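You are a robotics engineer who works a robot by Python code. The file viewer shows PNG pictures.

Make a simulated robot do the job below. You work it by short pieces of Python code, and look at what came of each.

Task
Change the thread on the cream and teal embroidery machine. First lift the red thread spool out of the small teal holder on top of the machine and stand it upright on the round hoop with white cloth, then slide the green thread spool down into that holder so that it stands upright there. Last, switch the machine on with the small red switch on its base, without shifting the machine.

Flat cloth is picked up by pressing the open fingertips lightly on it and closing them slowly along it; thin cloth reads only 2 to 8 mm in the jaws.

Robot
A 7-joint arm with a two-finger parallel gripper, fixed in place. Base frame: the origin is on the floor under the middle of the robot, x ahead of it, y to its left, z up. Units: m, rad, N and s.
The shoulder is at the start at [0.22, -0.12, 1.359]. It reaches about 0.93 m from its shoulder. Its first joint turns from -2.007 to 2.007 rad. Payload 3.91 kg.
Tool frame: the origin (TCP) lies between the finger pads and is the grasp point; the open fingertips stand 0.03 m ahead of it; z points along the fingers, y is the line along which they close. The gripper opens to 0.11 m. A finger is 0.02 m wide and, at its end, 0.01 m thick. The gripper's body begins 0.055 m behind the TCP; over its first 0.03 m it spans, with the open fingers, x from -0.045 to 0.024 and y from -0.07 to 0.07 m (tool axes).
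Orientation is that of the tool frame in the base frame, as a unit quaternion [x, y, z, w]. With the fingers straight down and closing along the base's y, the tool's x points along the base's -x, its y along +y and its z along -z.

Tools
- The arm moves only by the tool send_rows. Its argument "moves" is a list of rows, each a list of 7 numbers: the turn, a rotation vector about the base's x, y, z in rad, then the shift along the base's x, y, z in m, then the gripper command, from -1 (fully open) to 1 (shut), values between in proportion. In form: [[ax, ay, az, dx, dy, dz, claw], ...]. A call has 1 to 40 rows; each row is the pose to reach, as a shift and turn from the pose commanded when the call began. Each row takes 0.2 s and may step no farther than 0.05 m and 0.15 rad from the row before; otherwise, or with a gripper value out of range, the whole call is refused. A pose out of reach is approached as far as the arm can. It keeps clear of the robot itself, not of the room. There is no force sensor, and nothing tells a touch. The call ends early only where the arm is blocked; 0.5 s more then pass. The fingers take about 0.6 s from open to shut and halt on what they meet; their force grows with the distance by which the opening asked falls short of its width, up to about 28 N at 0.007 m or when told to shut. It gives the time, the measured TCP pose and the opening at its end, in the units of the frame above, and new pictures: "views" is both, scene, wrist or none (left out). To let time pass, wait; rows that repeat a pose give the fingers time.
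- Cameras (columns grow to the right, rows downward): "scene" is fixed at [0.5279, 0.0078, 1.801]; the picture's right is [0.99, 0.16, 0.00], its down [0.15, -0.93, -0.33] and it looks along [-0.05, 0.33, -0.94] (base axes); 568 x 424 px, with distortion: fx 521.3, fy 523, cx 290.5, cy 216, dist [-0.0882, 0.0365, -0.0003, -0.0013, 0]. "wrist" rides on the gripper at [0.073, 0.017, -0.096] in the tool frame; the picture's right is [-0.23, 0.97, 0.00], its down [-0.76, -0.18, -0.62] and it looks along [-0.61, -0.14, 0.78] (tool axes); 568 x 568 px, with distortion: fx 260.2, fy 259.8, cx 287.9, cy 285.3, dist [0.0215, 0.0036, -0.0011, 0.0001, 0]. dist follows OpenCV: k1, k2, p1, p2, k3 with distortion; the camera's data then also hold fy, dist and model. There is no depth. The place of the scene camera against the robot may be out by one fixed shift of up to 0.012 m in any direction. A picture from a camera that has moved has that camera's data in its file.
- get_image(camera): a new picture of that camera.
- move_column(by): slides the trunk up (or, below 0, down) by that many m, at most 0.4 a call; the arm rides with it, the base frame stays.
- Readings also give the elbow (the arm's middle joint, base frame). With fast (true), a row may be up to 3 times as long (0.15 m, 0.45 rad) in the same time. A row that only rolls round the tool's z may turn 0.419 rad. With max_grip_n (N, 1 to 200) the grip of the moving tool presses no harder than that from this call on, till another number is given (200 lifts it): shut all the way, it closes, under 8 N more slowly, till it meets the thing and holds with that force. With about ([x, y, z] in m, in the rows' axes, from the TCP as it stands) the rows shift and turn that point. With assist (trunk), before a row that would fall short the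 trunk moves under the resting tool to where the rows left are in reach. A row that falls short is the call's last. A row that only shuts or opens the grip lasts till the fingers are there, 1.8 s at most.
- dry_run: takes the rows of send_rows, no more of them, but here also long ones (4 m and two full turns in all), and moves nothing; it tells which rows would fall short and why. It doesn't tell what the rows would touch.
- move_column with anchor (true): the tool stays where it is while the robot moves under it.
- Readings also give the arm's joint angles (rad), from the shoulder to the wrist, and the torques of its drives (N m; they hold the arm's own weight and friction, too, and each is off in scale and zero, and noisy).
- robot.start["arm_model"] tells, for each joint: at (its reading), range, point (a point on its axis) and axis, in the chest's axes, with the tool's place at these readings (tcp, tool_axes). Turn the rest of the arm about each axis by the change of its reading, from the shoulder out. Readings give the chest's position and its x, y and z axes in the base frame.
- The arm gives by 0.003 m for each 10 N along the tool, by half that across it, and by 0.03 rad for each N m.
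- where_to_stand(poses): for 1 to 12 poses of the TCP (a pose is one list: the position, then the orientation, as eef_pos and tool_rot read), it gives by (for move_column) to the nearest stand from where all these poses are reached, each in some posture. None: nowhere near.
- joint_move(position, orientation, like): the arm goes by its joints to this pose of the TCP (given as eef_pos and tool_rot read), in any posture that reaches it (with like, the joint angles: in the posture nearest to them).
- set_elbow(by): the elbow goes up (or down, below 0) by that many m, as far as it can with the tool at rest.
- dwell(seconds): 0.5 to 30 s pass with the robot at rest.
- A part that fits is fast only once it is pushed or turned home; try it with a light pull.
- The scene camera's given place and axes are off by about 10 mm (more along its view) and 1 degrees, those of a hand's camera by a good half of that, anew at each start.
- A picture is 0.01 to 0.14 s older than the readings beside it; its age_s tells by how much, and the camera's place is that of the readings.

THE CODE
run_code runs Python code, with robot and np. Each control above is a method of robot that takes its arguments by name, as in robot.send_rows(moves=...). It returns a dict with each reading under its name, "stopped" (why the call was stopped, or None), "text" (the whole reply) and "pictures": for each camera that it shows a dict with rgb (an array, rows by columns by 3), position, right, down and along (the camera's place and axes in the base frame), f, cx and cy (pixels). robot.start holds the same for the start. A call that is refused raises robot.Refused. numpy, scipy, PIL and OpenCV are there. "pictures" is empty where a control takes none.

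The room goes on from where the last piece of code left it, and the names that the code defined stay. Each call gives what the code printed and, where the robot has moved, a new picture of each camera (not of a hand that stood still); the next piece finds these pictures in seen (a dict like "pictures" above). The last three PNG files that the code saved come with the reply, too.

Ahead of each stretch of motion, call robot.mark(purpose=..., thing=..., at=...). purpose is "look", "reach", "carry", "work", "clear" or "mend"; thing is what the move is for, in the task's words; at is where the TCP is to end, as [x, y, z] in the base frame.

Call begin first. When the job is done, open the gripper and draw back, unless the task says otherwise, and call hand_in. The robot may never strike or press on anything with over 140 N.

Request:
begin()

```text
The code runs in /workdir/runs/start0.
time_s: 0.0
eef_pos: [0.2297, 0.3301, 1.2454]
tool_rot: [0.001, 1.0, 0.0, 0.001]
opening: 0.11
joint angles: [-1.091, 0.527, 0.586, 1.979, -0.419, 0.756, 1.925]
joint torques: [0.69, -24.62, 2.58, -5.42, 0.1, 0.06, 0.03]
elbow: [0.303, 0.0836, 1.6728]
trunk travel left (down, up): [-0.934, 0.056]
chest position: [0.22, -0.0011, 1.359]
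chest axes: [[1.0, -0.0002, -0.0005], [0.0002, 1.0, -0.0001], [0.0005, 0.0001, 1.0]]
at 0 s; pictures: scene, wrist
```

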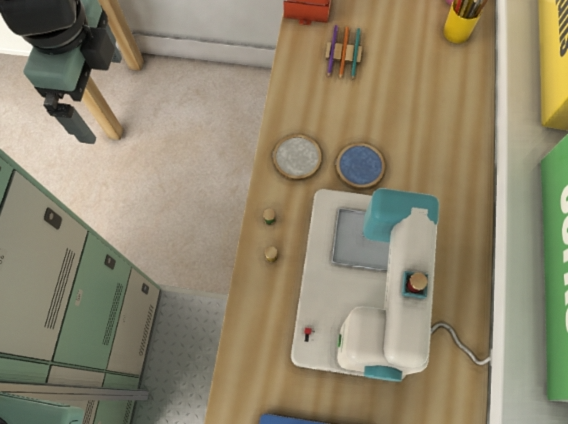

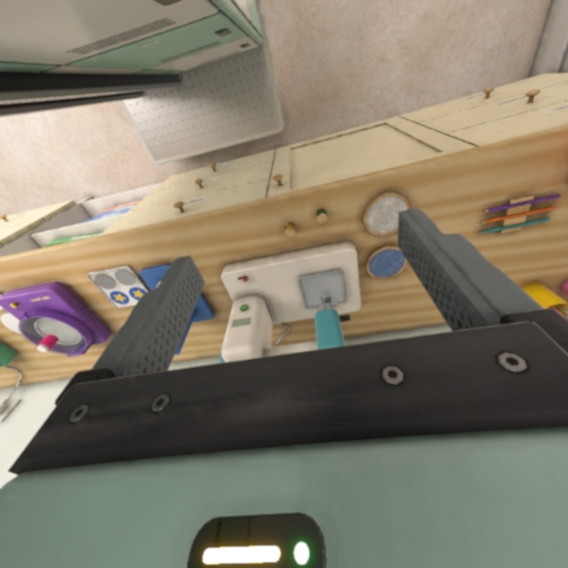

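```python
import cv2, json
from PIL import Image
S=robot.start
print(S.keys())
for k,v in S.items():
    if k not in('pictures',): print(k, v)
for c,p in S['pictures'].items():
    print(c,{k:v for k,v in p.items() if k!='rgb'})
def crop(p,box,name,s=4):
    im=p['rgb'] if isinstance(p,dict) else p
    x0,y0,x1,y1=box
    Image.fromarray(im[y0:y1,x0:x1].astype(np.uint8)).resize(((x1-x0)*s,(y1-y0)*s),Image.BICUBIC).save(name)
sc=S['pictures']['scene']; wr=S['pictures']['wrist']
crop(sc,(240,120,470,400),'a.png',4)
crop(wr,(200,170,430,380),'b.png',5)
```

```text
dict_keys(['stopped', 'text', 'time_s', 'eef_pos', 'tool_rot', 'opening', 'joint angles', 'joint torques', 'elbow', 'trunk travel left (down, up)', 'chest position', 'chest axes', 'pictures', 'arm_model'])
stopped None
text time_s: 0.0
eef_pos: [0.2297, 0.3301, 1.2454]
tool_rot: [0.001, 1.0, 0.0, 0.001]
opening: 0.11
joint angles: [-1.091, 0.527, 0.586, 1.979, -0.419, 0.756, 1.925]
joint torques: [0.69, -24.62, 2.58, -5.42, 0.1, 0.06, 0.03]
elbow: [0.303, 0.0836, 1.6728]
trunk travel left (down, up): [-0.934, 0.056]
chest position: [0.22, -0.0011, 1.359]
chest axes: [[1.0, -0.0002, -0.0005], [0.0002, 1.0, -0.0001], [0.0005, 0.0001, 1.0]]
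time_s 0.0
eef_pos [0.2297, 0.3301, 1.2454]
tool_rot [0.001, 1.0, 0.0, 0.001]
opening 0.11
joint angles [-1.091, 0.527, 0.586, 1.979, -0.419, 0.756, 1.925]
joint torques [0.69, -24.62, 2.58, -5.42, 0.1, 0.06, 0.03]
elbow [0.303, 0.0836, 1.6728]
trunk travel left (down, up) [-0.934, 0.056]
chest position [0.22, -0.0011, 1.359]
chest axes [[1.0, -0.0002, -0.0005], [0.0002, 1.0, -0.0001], [0.0005, 0.0001, 1.0]]
arm_model {'at': [-1.09135, 0.52639, 0.58591, 1.97955, -0.41958, 0.75643, 1.92597], 'range': [[-1.95477, 1.95477], [-0.31416, 2.70526], [-2.56563, 2.56563], [0.03491, 2.56563], [-2.86234, 2.86234], [-2.00713, 2.00713], [-3.00197, 3.00197]], 'point': [[-0.0006, -0.1202, -0.0997], [-0.0007, -0.1202, 0.0003], [0.0258, -0.0692, 0.0993], [0.0816, 0.0838, 0.3144], [0.0616, 0.1826, 0.2595], [0.0071, 0.3307, 0.092], [0.0072, 0.3307, 0.022]], 'axis': [[0.0005, 0.0001, -1.0], [-0.8872, 0.4613, -0.0004], [0.2313, 0.4456, 0.8648], [-0.96, -0.0398, 0.2773], [-0.2369, 0.6436, -0.7278], [-0.9376, -0.3478, -0.0023], [0.0024, 0.0001, -1.0]], 'slides': [False, False, False, False, False, False, False], 'tcp': [0.0076, 0.3307, -0.113], 'tool_axes': [[-1.0, 0.0, -0.0024], [0.0, 1.0, 0.0001], [0.0024, 0.0001, -1.0]]}
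scene {'position': array([0.5279, 0.0078, 1.801 ]), 'right': array([0.987 , 0.1606, 0.    ]), 'down': array([ 0.1514, -0.9306, -0.3333]), 'along': array([-0.0535,  0.329 , -0.9428]), 'f': 521.3, 'cx': 290.5, 'cy': 216.0, 'fy': 523.0, 'dist': array([-0.0882,  0.0365, -0.0003, -0.0013,  0.    ]), 'model': 'radial', 'age_s': 0.107}
wrist {'position': array([0.1562, 0.3486, 1.3417]), 'right': array([ 0.2283,  0.9736, -0.0012]), 'down': array([ 0.7612, -0.1776,  0.6237]), 'along': array([ 0.6071, -0.1433, -0.7816]), 'f': 260.2, 'cx': 287.9, 'cy': 285.3, 'fy': 259.8, 'dist': array([ 0.0215,  0.0036, -0.0011,  0.0001,  0.    ]), 'model': 'radial', 'age_s': 0.11}
at 0 s; pictures: a.png, b.png
```

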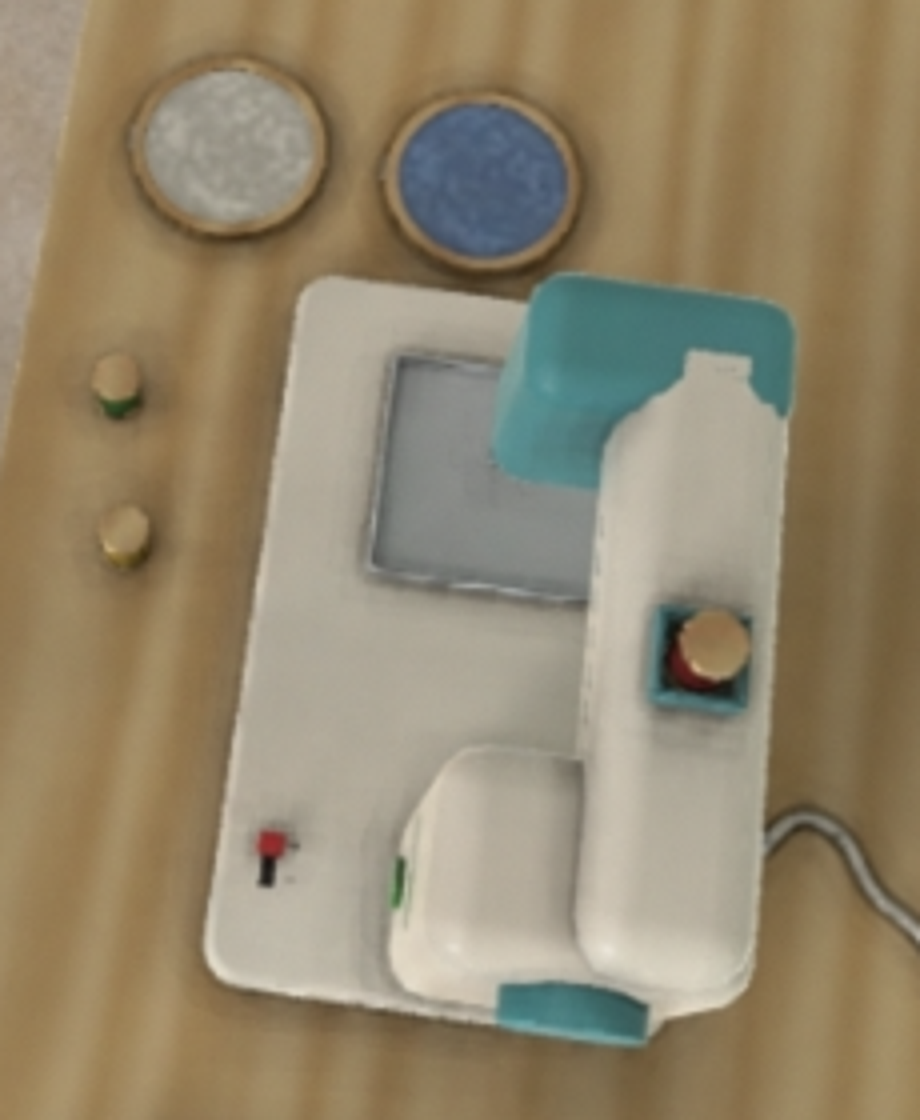

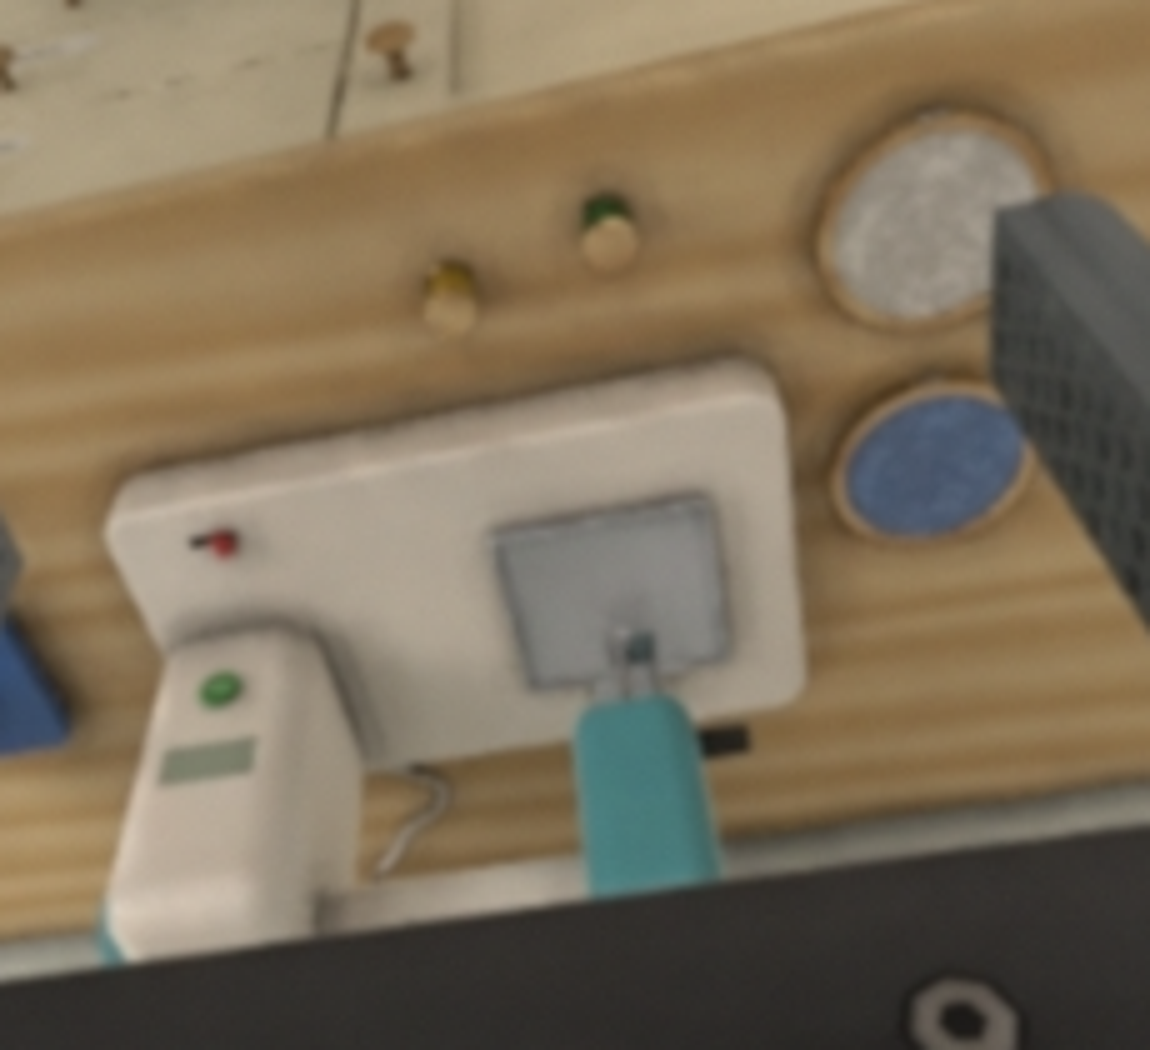

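```python
from scipy.spatial.transform import Rotation as Rot
def ray(p,uv):
    K=np.array([[p['f'],0,p['cx']],[0,p['fy'],p['cy']],[0,0,1.]])
    n=cv2.undistortPoints(np.array([[uv]],float),K,np.array(p['dist']))[0,0]
    d=n[0]*p['right']+n[1]*p['down']+p['along']
    return np.array(p['position']),d/np.linalg.norm(d)
def proj(p,X):
    X=np.atleast_2d(X)-p['position']
    R=np.array([p['right'],p['down'],p['along']])
    K=np.array([[p['f'],0,p['cx']],[0,p['fy'],p['cy']],[0,0,1.]])
    uv,_=cv2.projectPoints(X@R.T,np.zeros(3),np.zeros(3),K,np.array(p['dist']))
    return uv[:,0]
def tri(*obs):
    A=np.zeros((3,3));b=np.zeros(3);rs=[]
    for p,uv in obs:
        o,d=ray(p,uv);M=np.eye(3)-np.outer(d,d);A+=M;b+=M@o;rs.append((o,M))
    X=np.linalg.solve(A,b)
    return X,[round(float(np.linalg.norm(M@(X-o))),4) for o,M in rs]
def onz(p,uv,z):
    o,d=ray(p,uv);return o+d*(z-o[2])/d[2]
np.set_printoptions(precision=4,suppress=True)
def A(x,y):return (240+x/4-.5,120+y/4-.5)
def B(x,y):return (200+x/5-.5,170+y/5-.5)
pts={'green top':(A(116,376),B(609,243)),'yellow top':(A(124,528),B(451,309)),'white':(A(230,146),B(937,222)),'blue':(A(483,180),B(935,460)),'switch':(A(271,843),B(224,545)),
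'plate c1':(A(394,353),B(710,495)),'plate c2':(A(367,572),B(494,531)),'greenbtn':(A(397,882),B(221,689)), 'slotend':(A(266,885),B(191,542))}
for k,(a,b) in pts.items(): print(k,*tri((sc,a),(wr,b)))
crop(sc,(390,255,445,310),'a.png',16)
crop(sc,(285,310,335,360),'b.png',16)
crop(sc,(245,195,295,275),'c.png',12)
```

```text
green top [0.4229 0.3652 0.7706] [0.0002, 0.0002]
yellow top [0.4409 0.2858 0.7665] [0.0002, 0.0002]
white [0.4598 0.5192 0.7458] [0.0006, 0.0006]
blue [0.602  0.5212 0.743 ] [0.001, 0.001]
switch [0.5396 0.1379 0.7846] [0.0, 0.0]
plate c1 [0.5647 0.3951 0.7868] [0.0003, 0.0003]
plate c2 [0.5672 0.2799 0.7791] [0.0003, 0.0003]
greenbtn [0.5983 0.123  0.833 ] [0.0004, 0.0004]
slotend [0.54   0.1183 0.7759] [0.0006, 0.0006]
at 0 s; pictures: a.png, b.png, c.png
```

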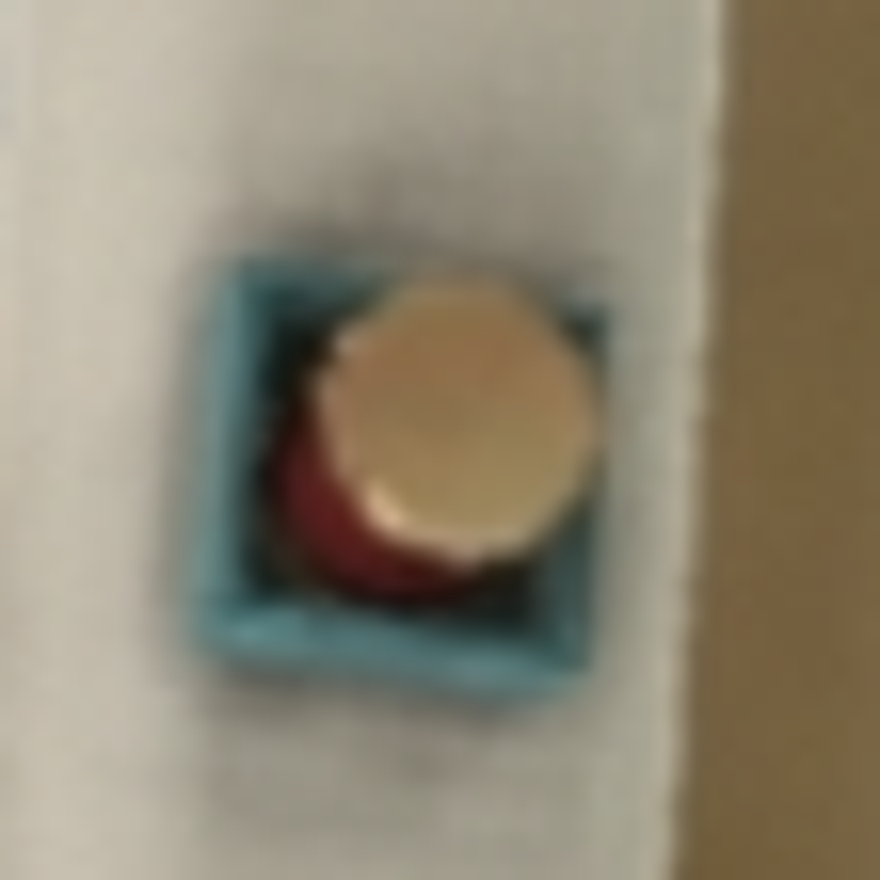

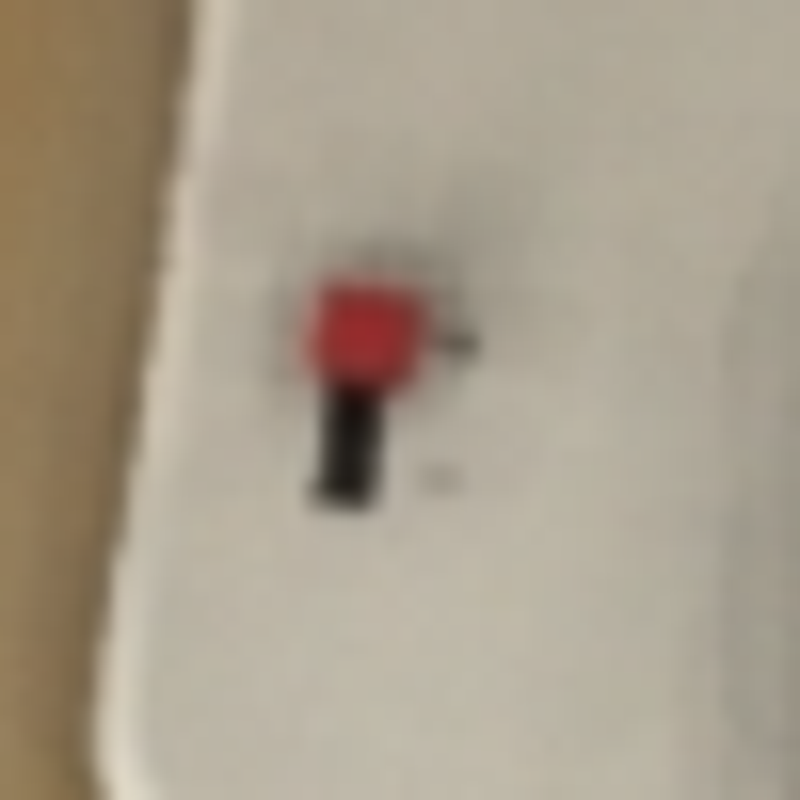

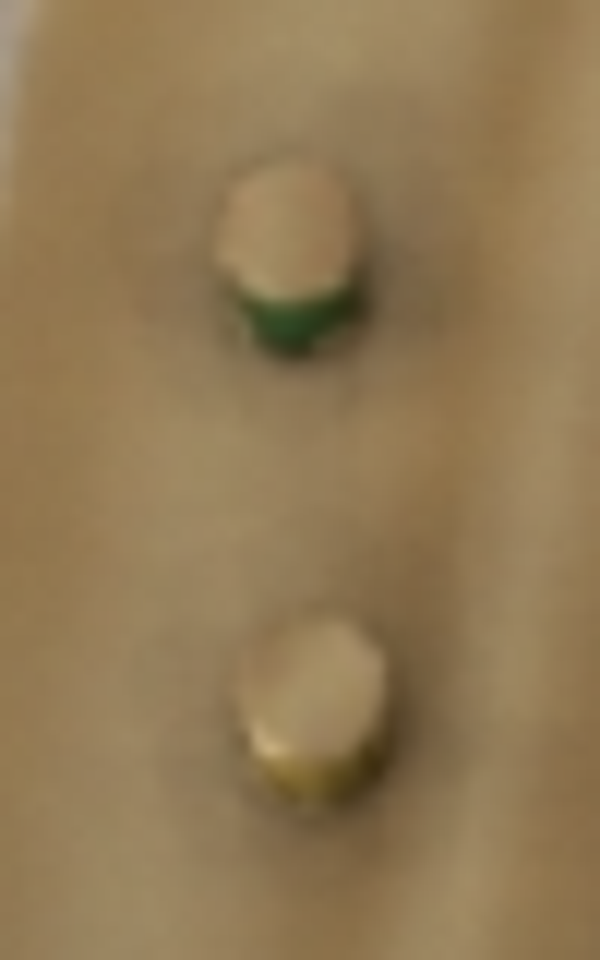

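```python
qd=[0,1,0,0]
def qtilt(t,yaw=0):
    return (Rot.from_euler('z',yaw)*Rot.from_euler('y',-t)*Rot.from_quat(qd)).as_quat().tolist()
print(Rot.from_quat(qtilt(0.4)).as_matrix())
poses=[[0.68,0.19,1.20]+qd,[0.68,0.19,1.08]+qd,[0.46,0.52,0.78]+qd,[0.423,0.365,0.765]+qd,[0.53,0.15,0.80]+qtilt(0.4),[0.53,0.11,0.80]+qtilt(0.4)]
print(robot.where_to_stand(poses=poses))
for p in poses: print(robot.where_to_stand(poses=[p])['text'])
for z in (1.04,1.06,1.08,1.10): print(z,onz(sc,(418.4,280.6),z))
crop(sc,(430,0,568,424),'a.png',3)
crop(wr,(0,100,568,440),'b.png',2)
```

```text
[[-0.9211  0.      0.3894]
 [ 0.      1.      0.    ]
 [-0.3894  0.     -0.9211]]
{'stopped': None, 'text': 'by: -0.3', 'by': -0.3, 'pictures': {}}
by: 0.0
by: 0.0
by: -0.3
by: -0.2
by: 0.0
by: 0.0
1.04 [0.6898 0.2033 1.04  ]
1.06 [0.6855 0.1982 1.06  ]
1.08 [0.6813 0.1931 1.08  ]
1.1 [0.677  0.1879 1.1   ]
at 0 s; pictures: scene, wrist, a.png, b.png
```

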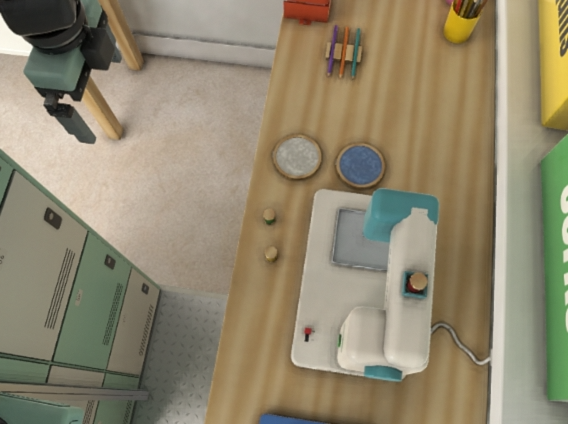

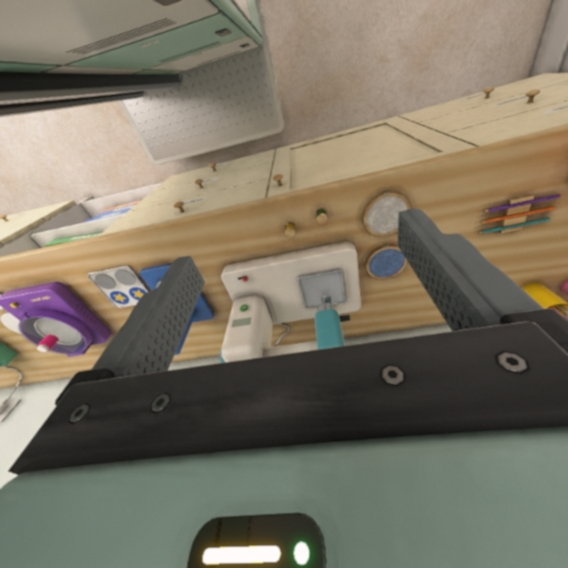

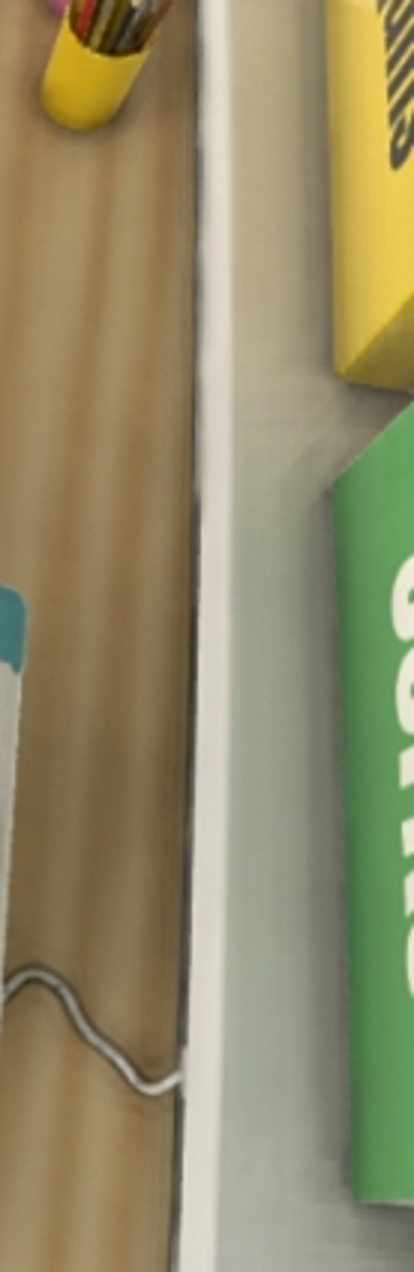

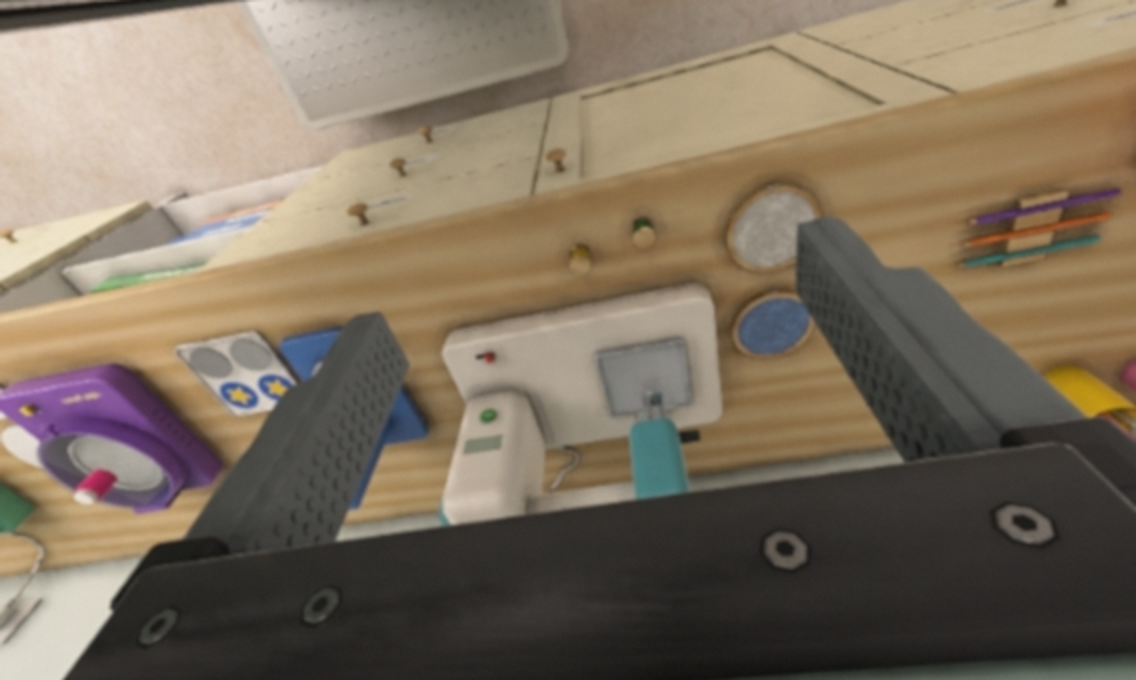

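```python
from scipy.interpolate import PchipInterpolator
cmd_p=np.array(S['eef_pos'],float); cmd_R=Rot.from_quat(S['tool_rot']); cmd_g=-1.0
def gcmd(w): return float(np.clip(1-2*w/0.11,-1,1))
def plan(wps,R=None,g=None,v=0.04,w=0.11,gspan=(0,1),rspan=(0,1),nmin=2,smooth=True):
    P=np.vstack([cmd_p]+[np.array(x,float) for x in wps])
    d=np.r_[0,np.cumsum(np.maximum(np.linalg.norm(np.diff(P,axis=0),axis=1),1e-6))]
    f=PchipInterpolator(d,P) if (smooth and len(P)>2) else (lambda s: np.stack([np.interp(s,d,P[:,i]) for i in range(3)],-1))
    ss=np.linspace(0,d[-1],400); Q=f(ss); L=np.r_[0,np.cumsum(np.linalg.norm(np.diff(Q,axis=0),axis=1))]
    rv=np.zeros(3) if R is None else (R*cmd_R.inv()).as_rotvec()
    g1=cmd_g if g is None else g
    for n in range(nmin,41):
        t=np.arange(n)+0.5; sp=np.minimum(1,np.minimum(t,n-t)/2.5+0.05); u=np.cumsum(sp)/sp.sum()
        X=f(np.interp(u*L[-1],L,ss)) if L[-1]>1e-5 else np.tile(P[-1],(n,1))
        ur=np.clip((u-rspan[0])/(rspan[1]-rspan[0]),0,1); ug=np.clip((u-gspan[0])/(gspan[1]-gspan[0]),0,1)
        st=np.linalg.norm(np.diff(np.vstack([cmd_p,X]),axis=0),axis=1).max(); rs=np.diff(np.r_[0,ur]).max()*np.linalg.norm(rv)
        if st<=v and rs<=w: break
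    return [list(map(float,np.r_[rv*ur[i],X[i]-cmd_p,cmd_g+(g1-cmd_g)*ug[i]])) for i in range(n)]
log=[]
def send(rows,**kw):
    global cmd_p,cmd_R,cmd_g,last
    r=robot.send_rows(moves=rows,**kw); last=r; log.append(r)
    cmd_p=cmd_p+np.array(rows[-1][3:6]); cmd_R=Rot.from_rotvec(rows[-1][:3])*cmd_R; cmd_g=rows[-1][6]
    print(r['text']); print('cmd',cmd_p,cmd_R.as_quat(),cmd_g)
    return r
Rd=Rot.from_quat(qd)
rows=plan([[0.61,0.21,1.21]],R=Rd,g=gcmd(0.065),v=0.045)
print(len(rows),robot.dry_run(moves=rows)['text'])
```

```text
12 every row is in reach
at 0 s; pictures: scene, wrist
```

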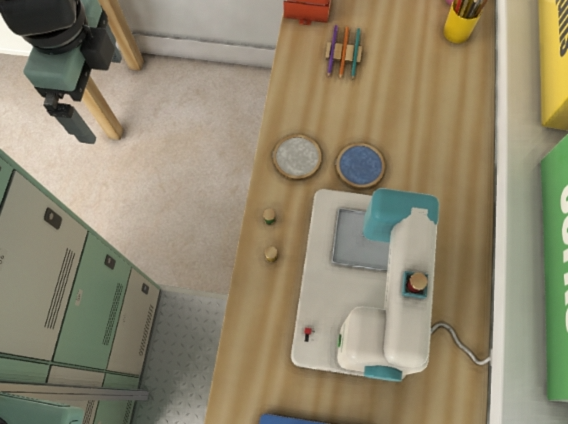

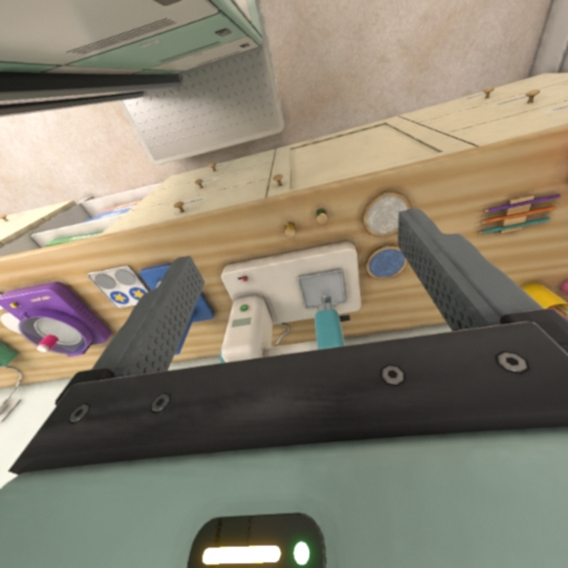

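```python
def snap(cam,n=4):
    ps=[robot.get_image(camera=cam)['pictures'][cam] for _ in range(n)]
    p=dict(ps[-1]); p['rgb']=np.mean([q['rgb'].astype(float) for q in ps],0).round().astype(np.uint8); return p
sc0=snap('scene'); w0=snap('wrist')
robot.mark(purpose='reach',thing='red thread spool',at=[0.68,0.19,1.09])
r=send(rows)
w1=snap('wrist'); sc1=snap('scene')
crop(w1,(150,130,450,400),'a.png',4)
print({k:v for k,v in w1.items() if k!='rgb'})
```

```text
time_s: 4.0
eef_pos: [0.608, 0.2096, 1.2094]
tool_rot: [-0.002, 1.0, 0.001, 0.0]
opening: 0.0652
joint angles: [-0.333, 0.691, 0.513, 1.789, -0.459, 0.782, 1.073]
joint torques: [0.41, -29.18, 3.16, -5.38, 0.12, 0.07, 0.08]
elbow: [0.4698, -0.0135, 1.6292]
joints allow a turn about the tool's z of: [3.142, -4.538]
trunk travel left (down, up): [-0.934, 0.056]
chest position: [0.2208, -0.0007, 1.3577]
chest axes: [[1.0, 0.0, -0.001], [0.0, 1.0, 0.0001], [0.001, -0.0001, 1.0]]
cmd [0.61 0.21 1.21] [0. 1. 0. 0.] -0.18181818181818188
{'position': array([0.5351, 0.2251, 1.3056]), 'right': array([0.2226, 0.9749, 0.0009]), 'down': array([ 0.7629, -0.1748,  0.6224]), 'along': array([ 0.6069, -0.1379, -0.7827]), 'f': 260.2, 'cx': 287.9, 'cy': 285.3, 'fy': 259.8, 'dist': array([ 0.0215,  0.0036, -0.0011,  0.0001,  0.    ]), 'model': 'radial', 'age_s': 0.102}
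at 4 s; pictures: scene, wrist, a.png
```

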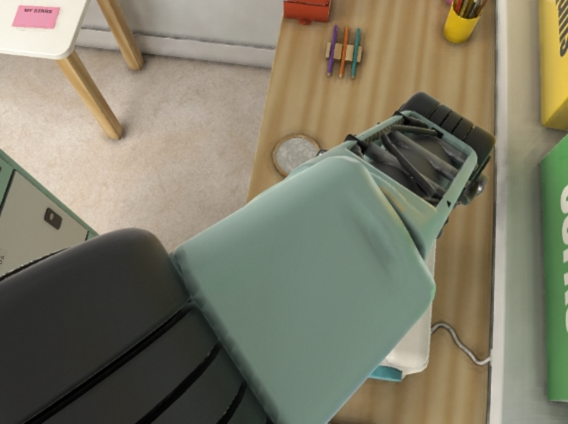

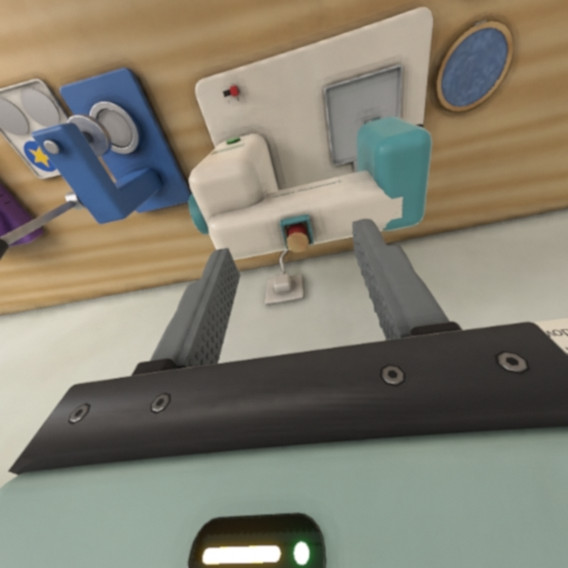

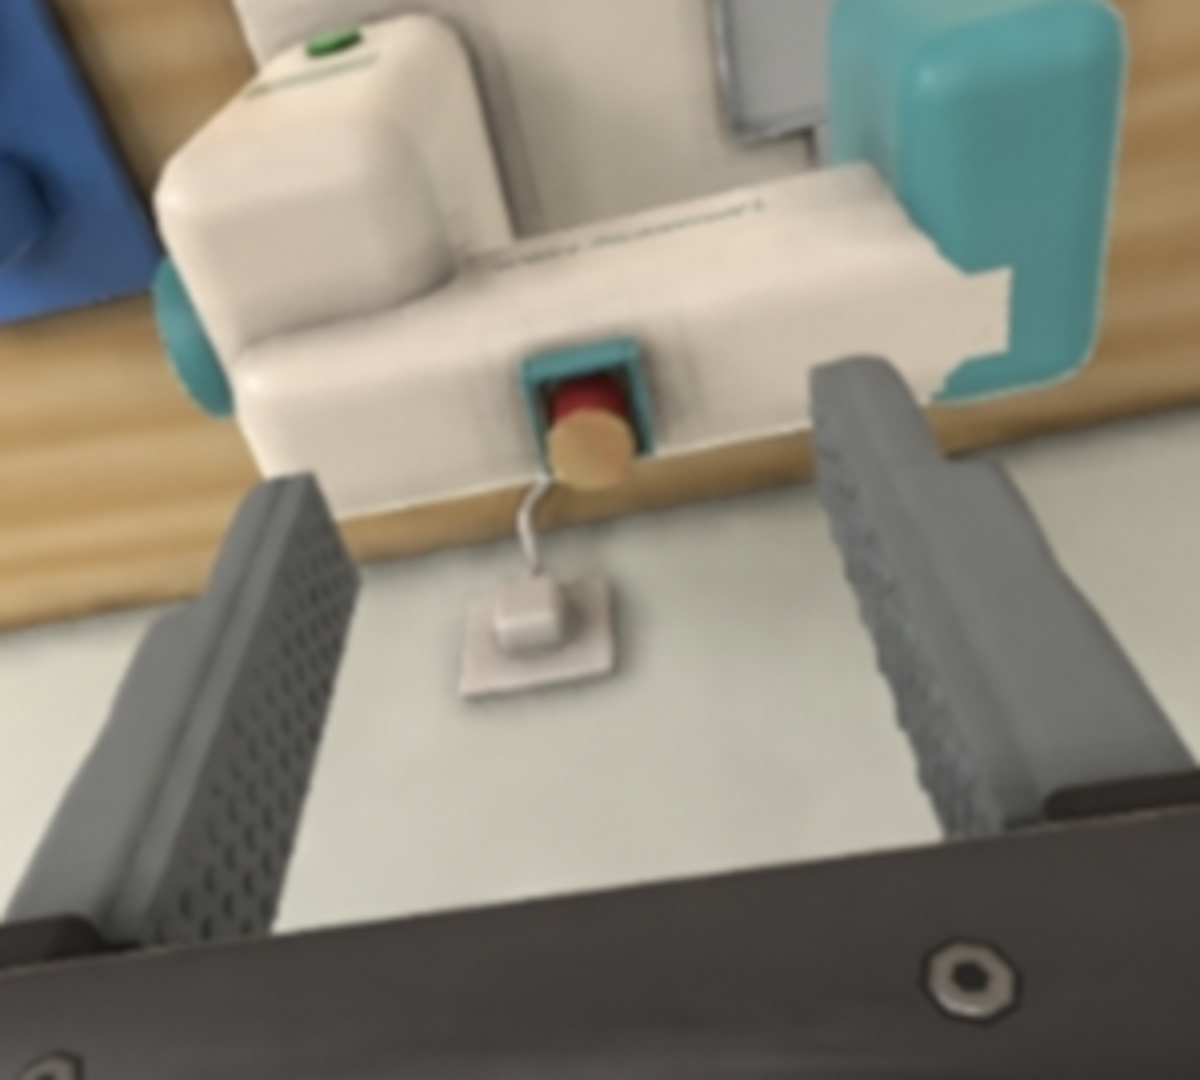

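```python
def C(x,y):return (150+x/4-.5,130+y/4-.5)
print('red top',*tri((sc0,(418.4,280.6)),(w1,C(591,448))))
crop(w1,(270,205,325,260),'a.png',16)
crop(w1,(205,65,265,125),'b.png',14)
crop(sc0,(390,255,445,310),'c.png',16)
def fing(p,r):
    R=Rot.from_quat(r['tool_rot']);o=r['opening']/2
    for s in(-1,1):
        for x in(-.01,.01):
            print(s,x,proj(p,np.array(r['eef_pos'])+R.apply([x,s*o,0.03])))
fing(w1,r)
print(C(314,473),C(361,577),C(811,371),C(815,480))
```

```text
red top [0.69   0.2041 1.0278] [0.0031, 0.0031]
-1 -0.01 [[240.3995 273.8553]]
-1 0.01 [[228.1162 245.2529]]
1 -0.01 [[350.2881 252.6628]]
1 0.01 [[347.2028 220.1222]]
(228.0, 247.75) (239.75, 273.75) (352.25, 222.25) (353.25, 249.5)
at 4 s; pictures: a.png, b.png, c.png
```

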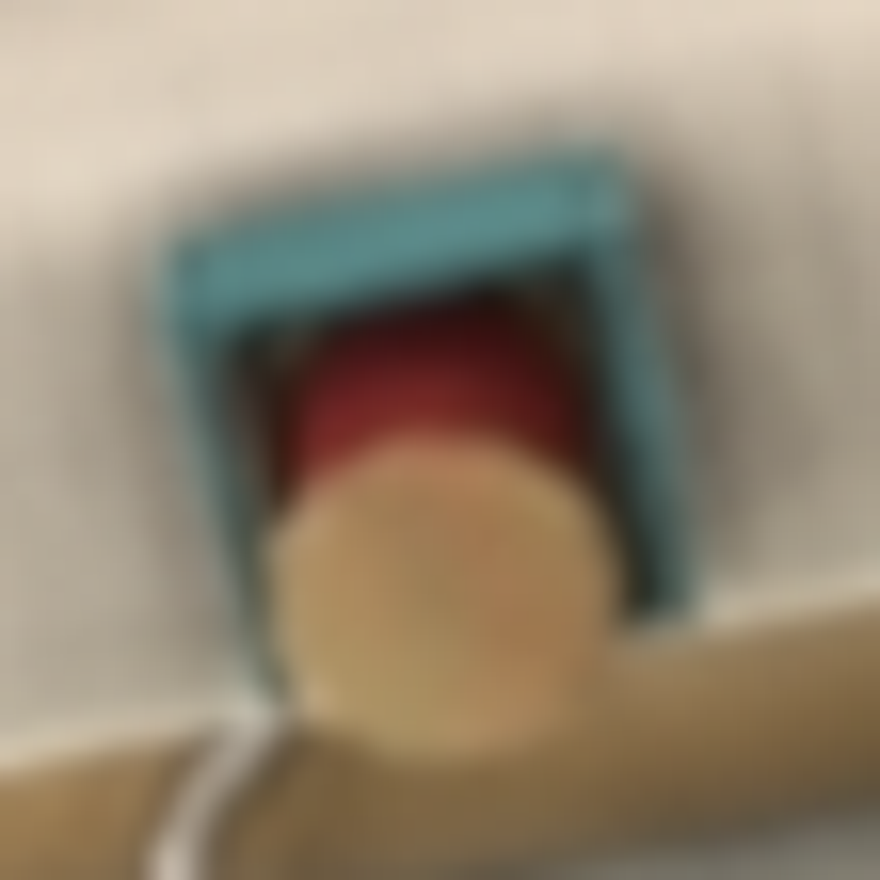

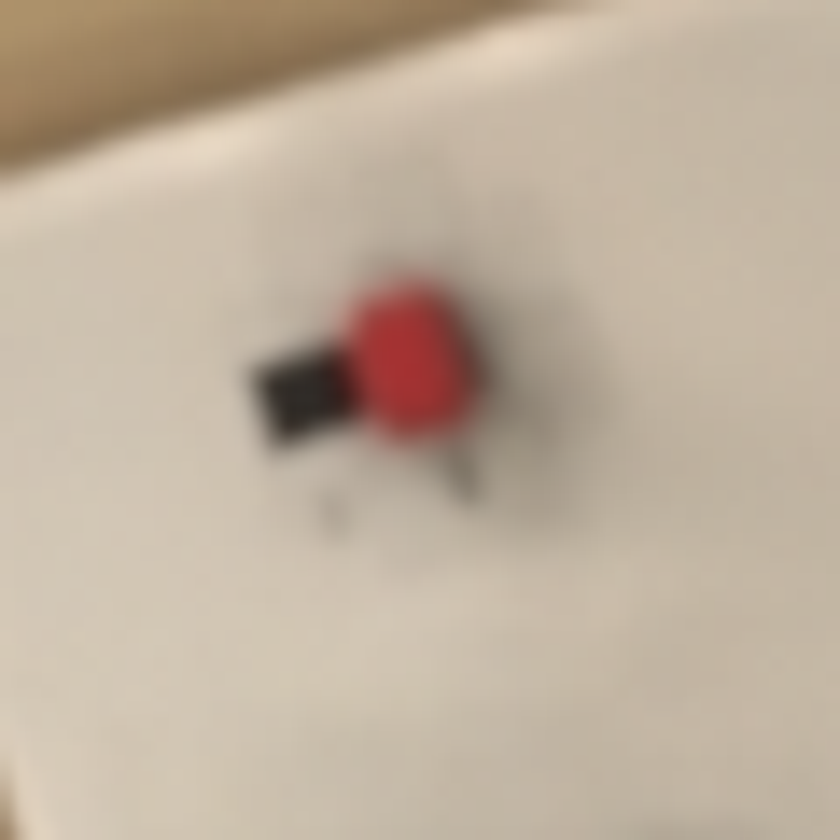

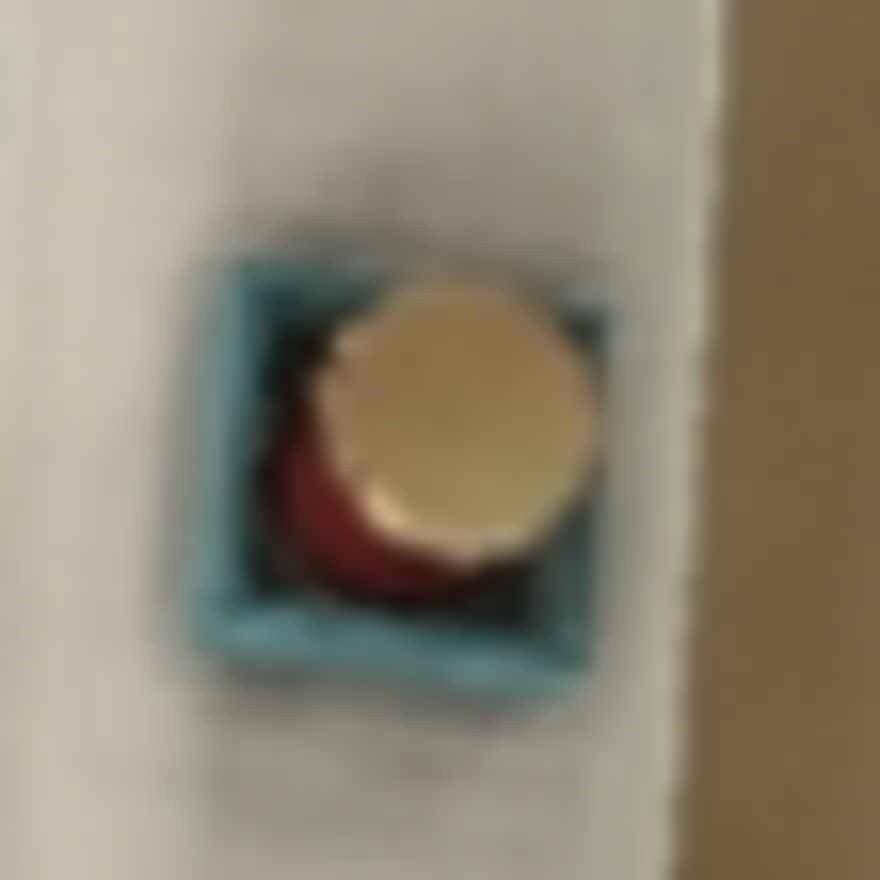

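```python
def gridcrop(p,box,name,s=8,step=10,marks=None):
    from PIL import ImageDraw
    x0,y0,x1,y1=box
    im=Image.fromarray(p['rgb'][y0:y1,x0:x1]).resize(((x1-x0)*s,(y1-y0)*s),Image.BICUBIC)
    d=ImageDraw.Draw(im)
    if marks is not None:
        for u,v in marks:
            X=(u+.5-x0)*s;Y=(v+.5-y0)*s; d.ellipse([X-1.5,Y-1.5,X+1.5,Y+1.5],fill=(255,0,255))
    im.save(name)
gridcrop(sc0,(265,125,415,285),'a.png',7)
gridcrop(w0,(275,185,415,325),'b.png',8)
gridcrop(w1,(310,5,520,185),'c.png',6)
```

```text
at 4 s; pictures: a.png, b.png, c.png
```

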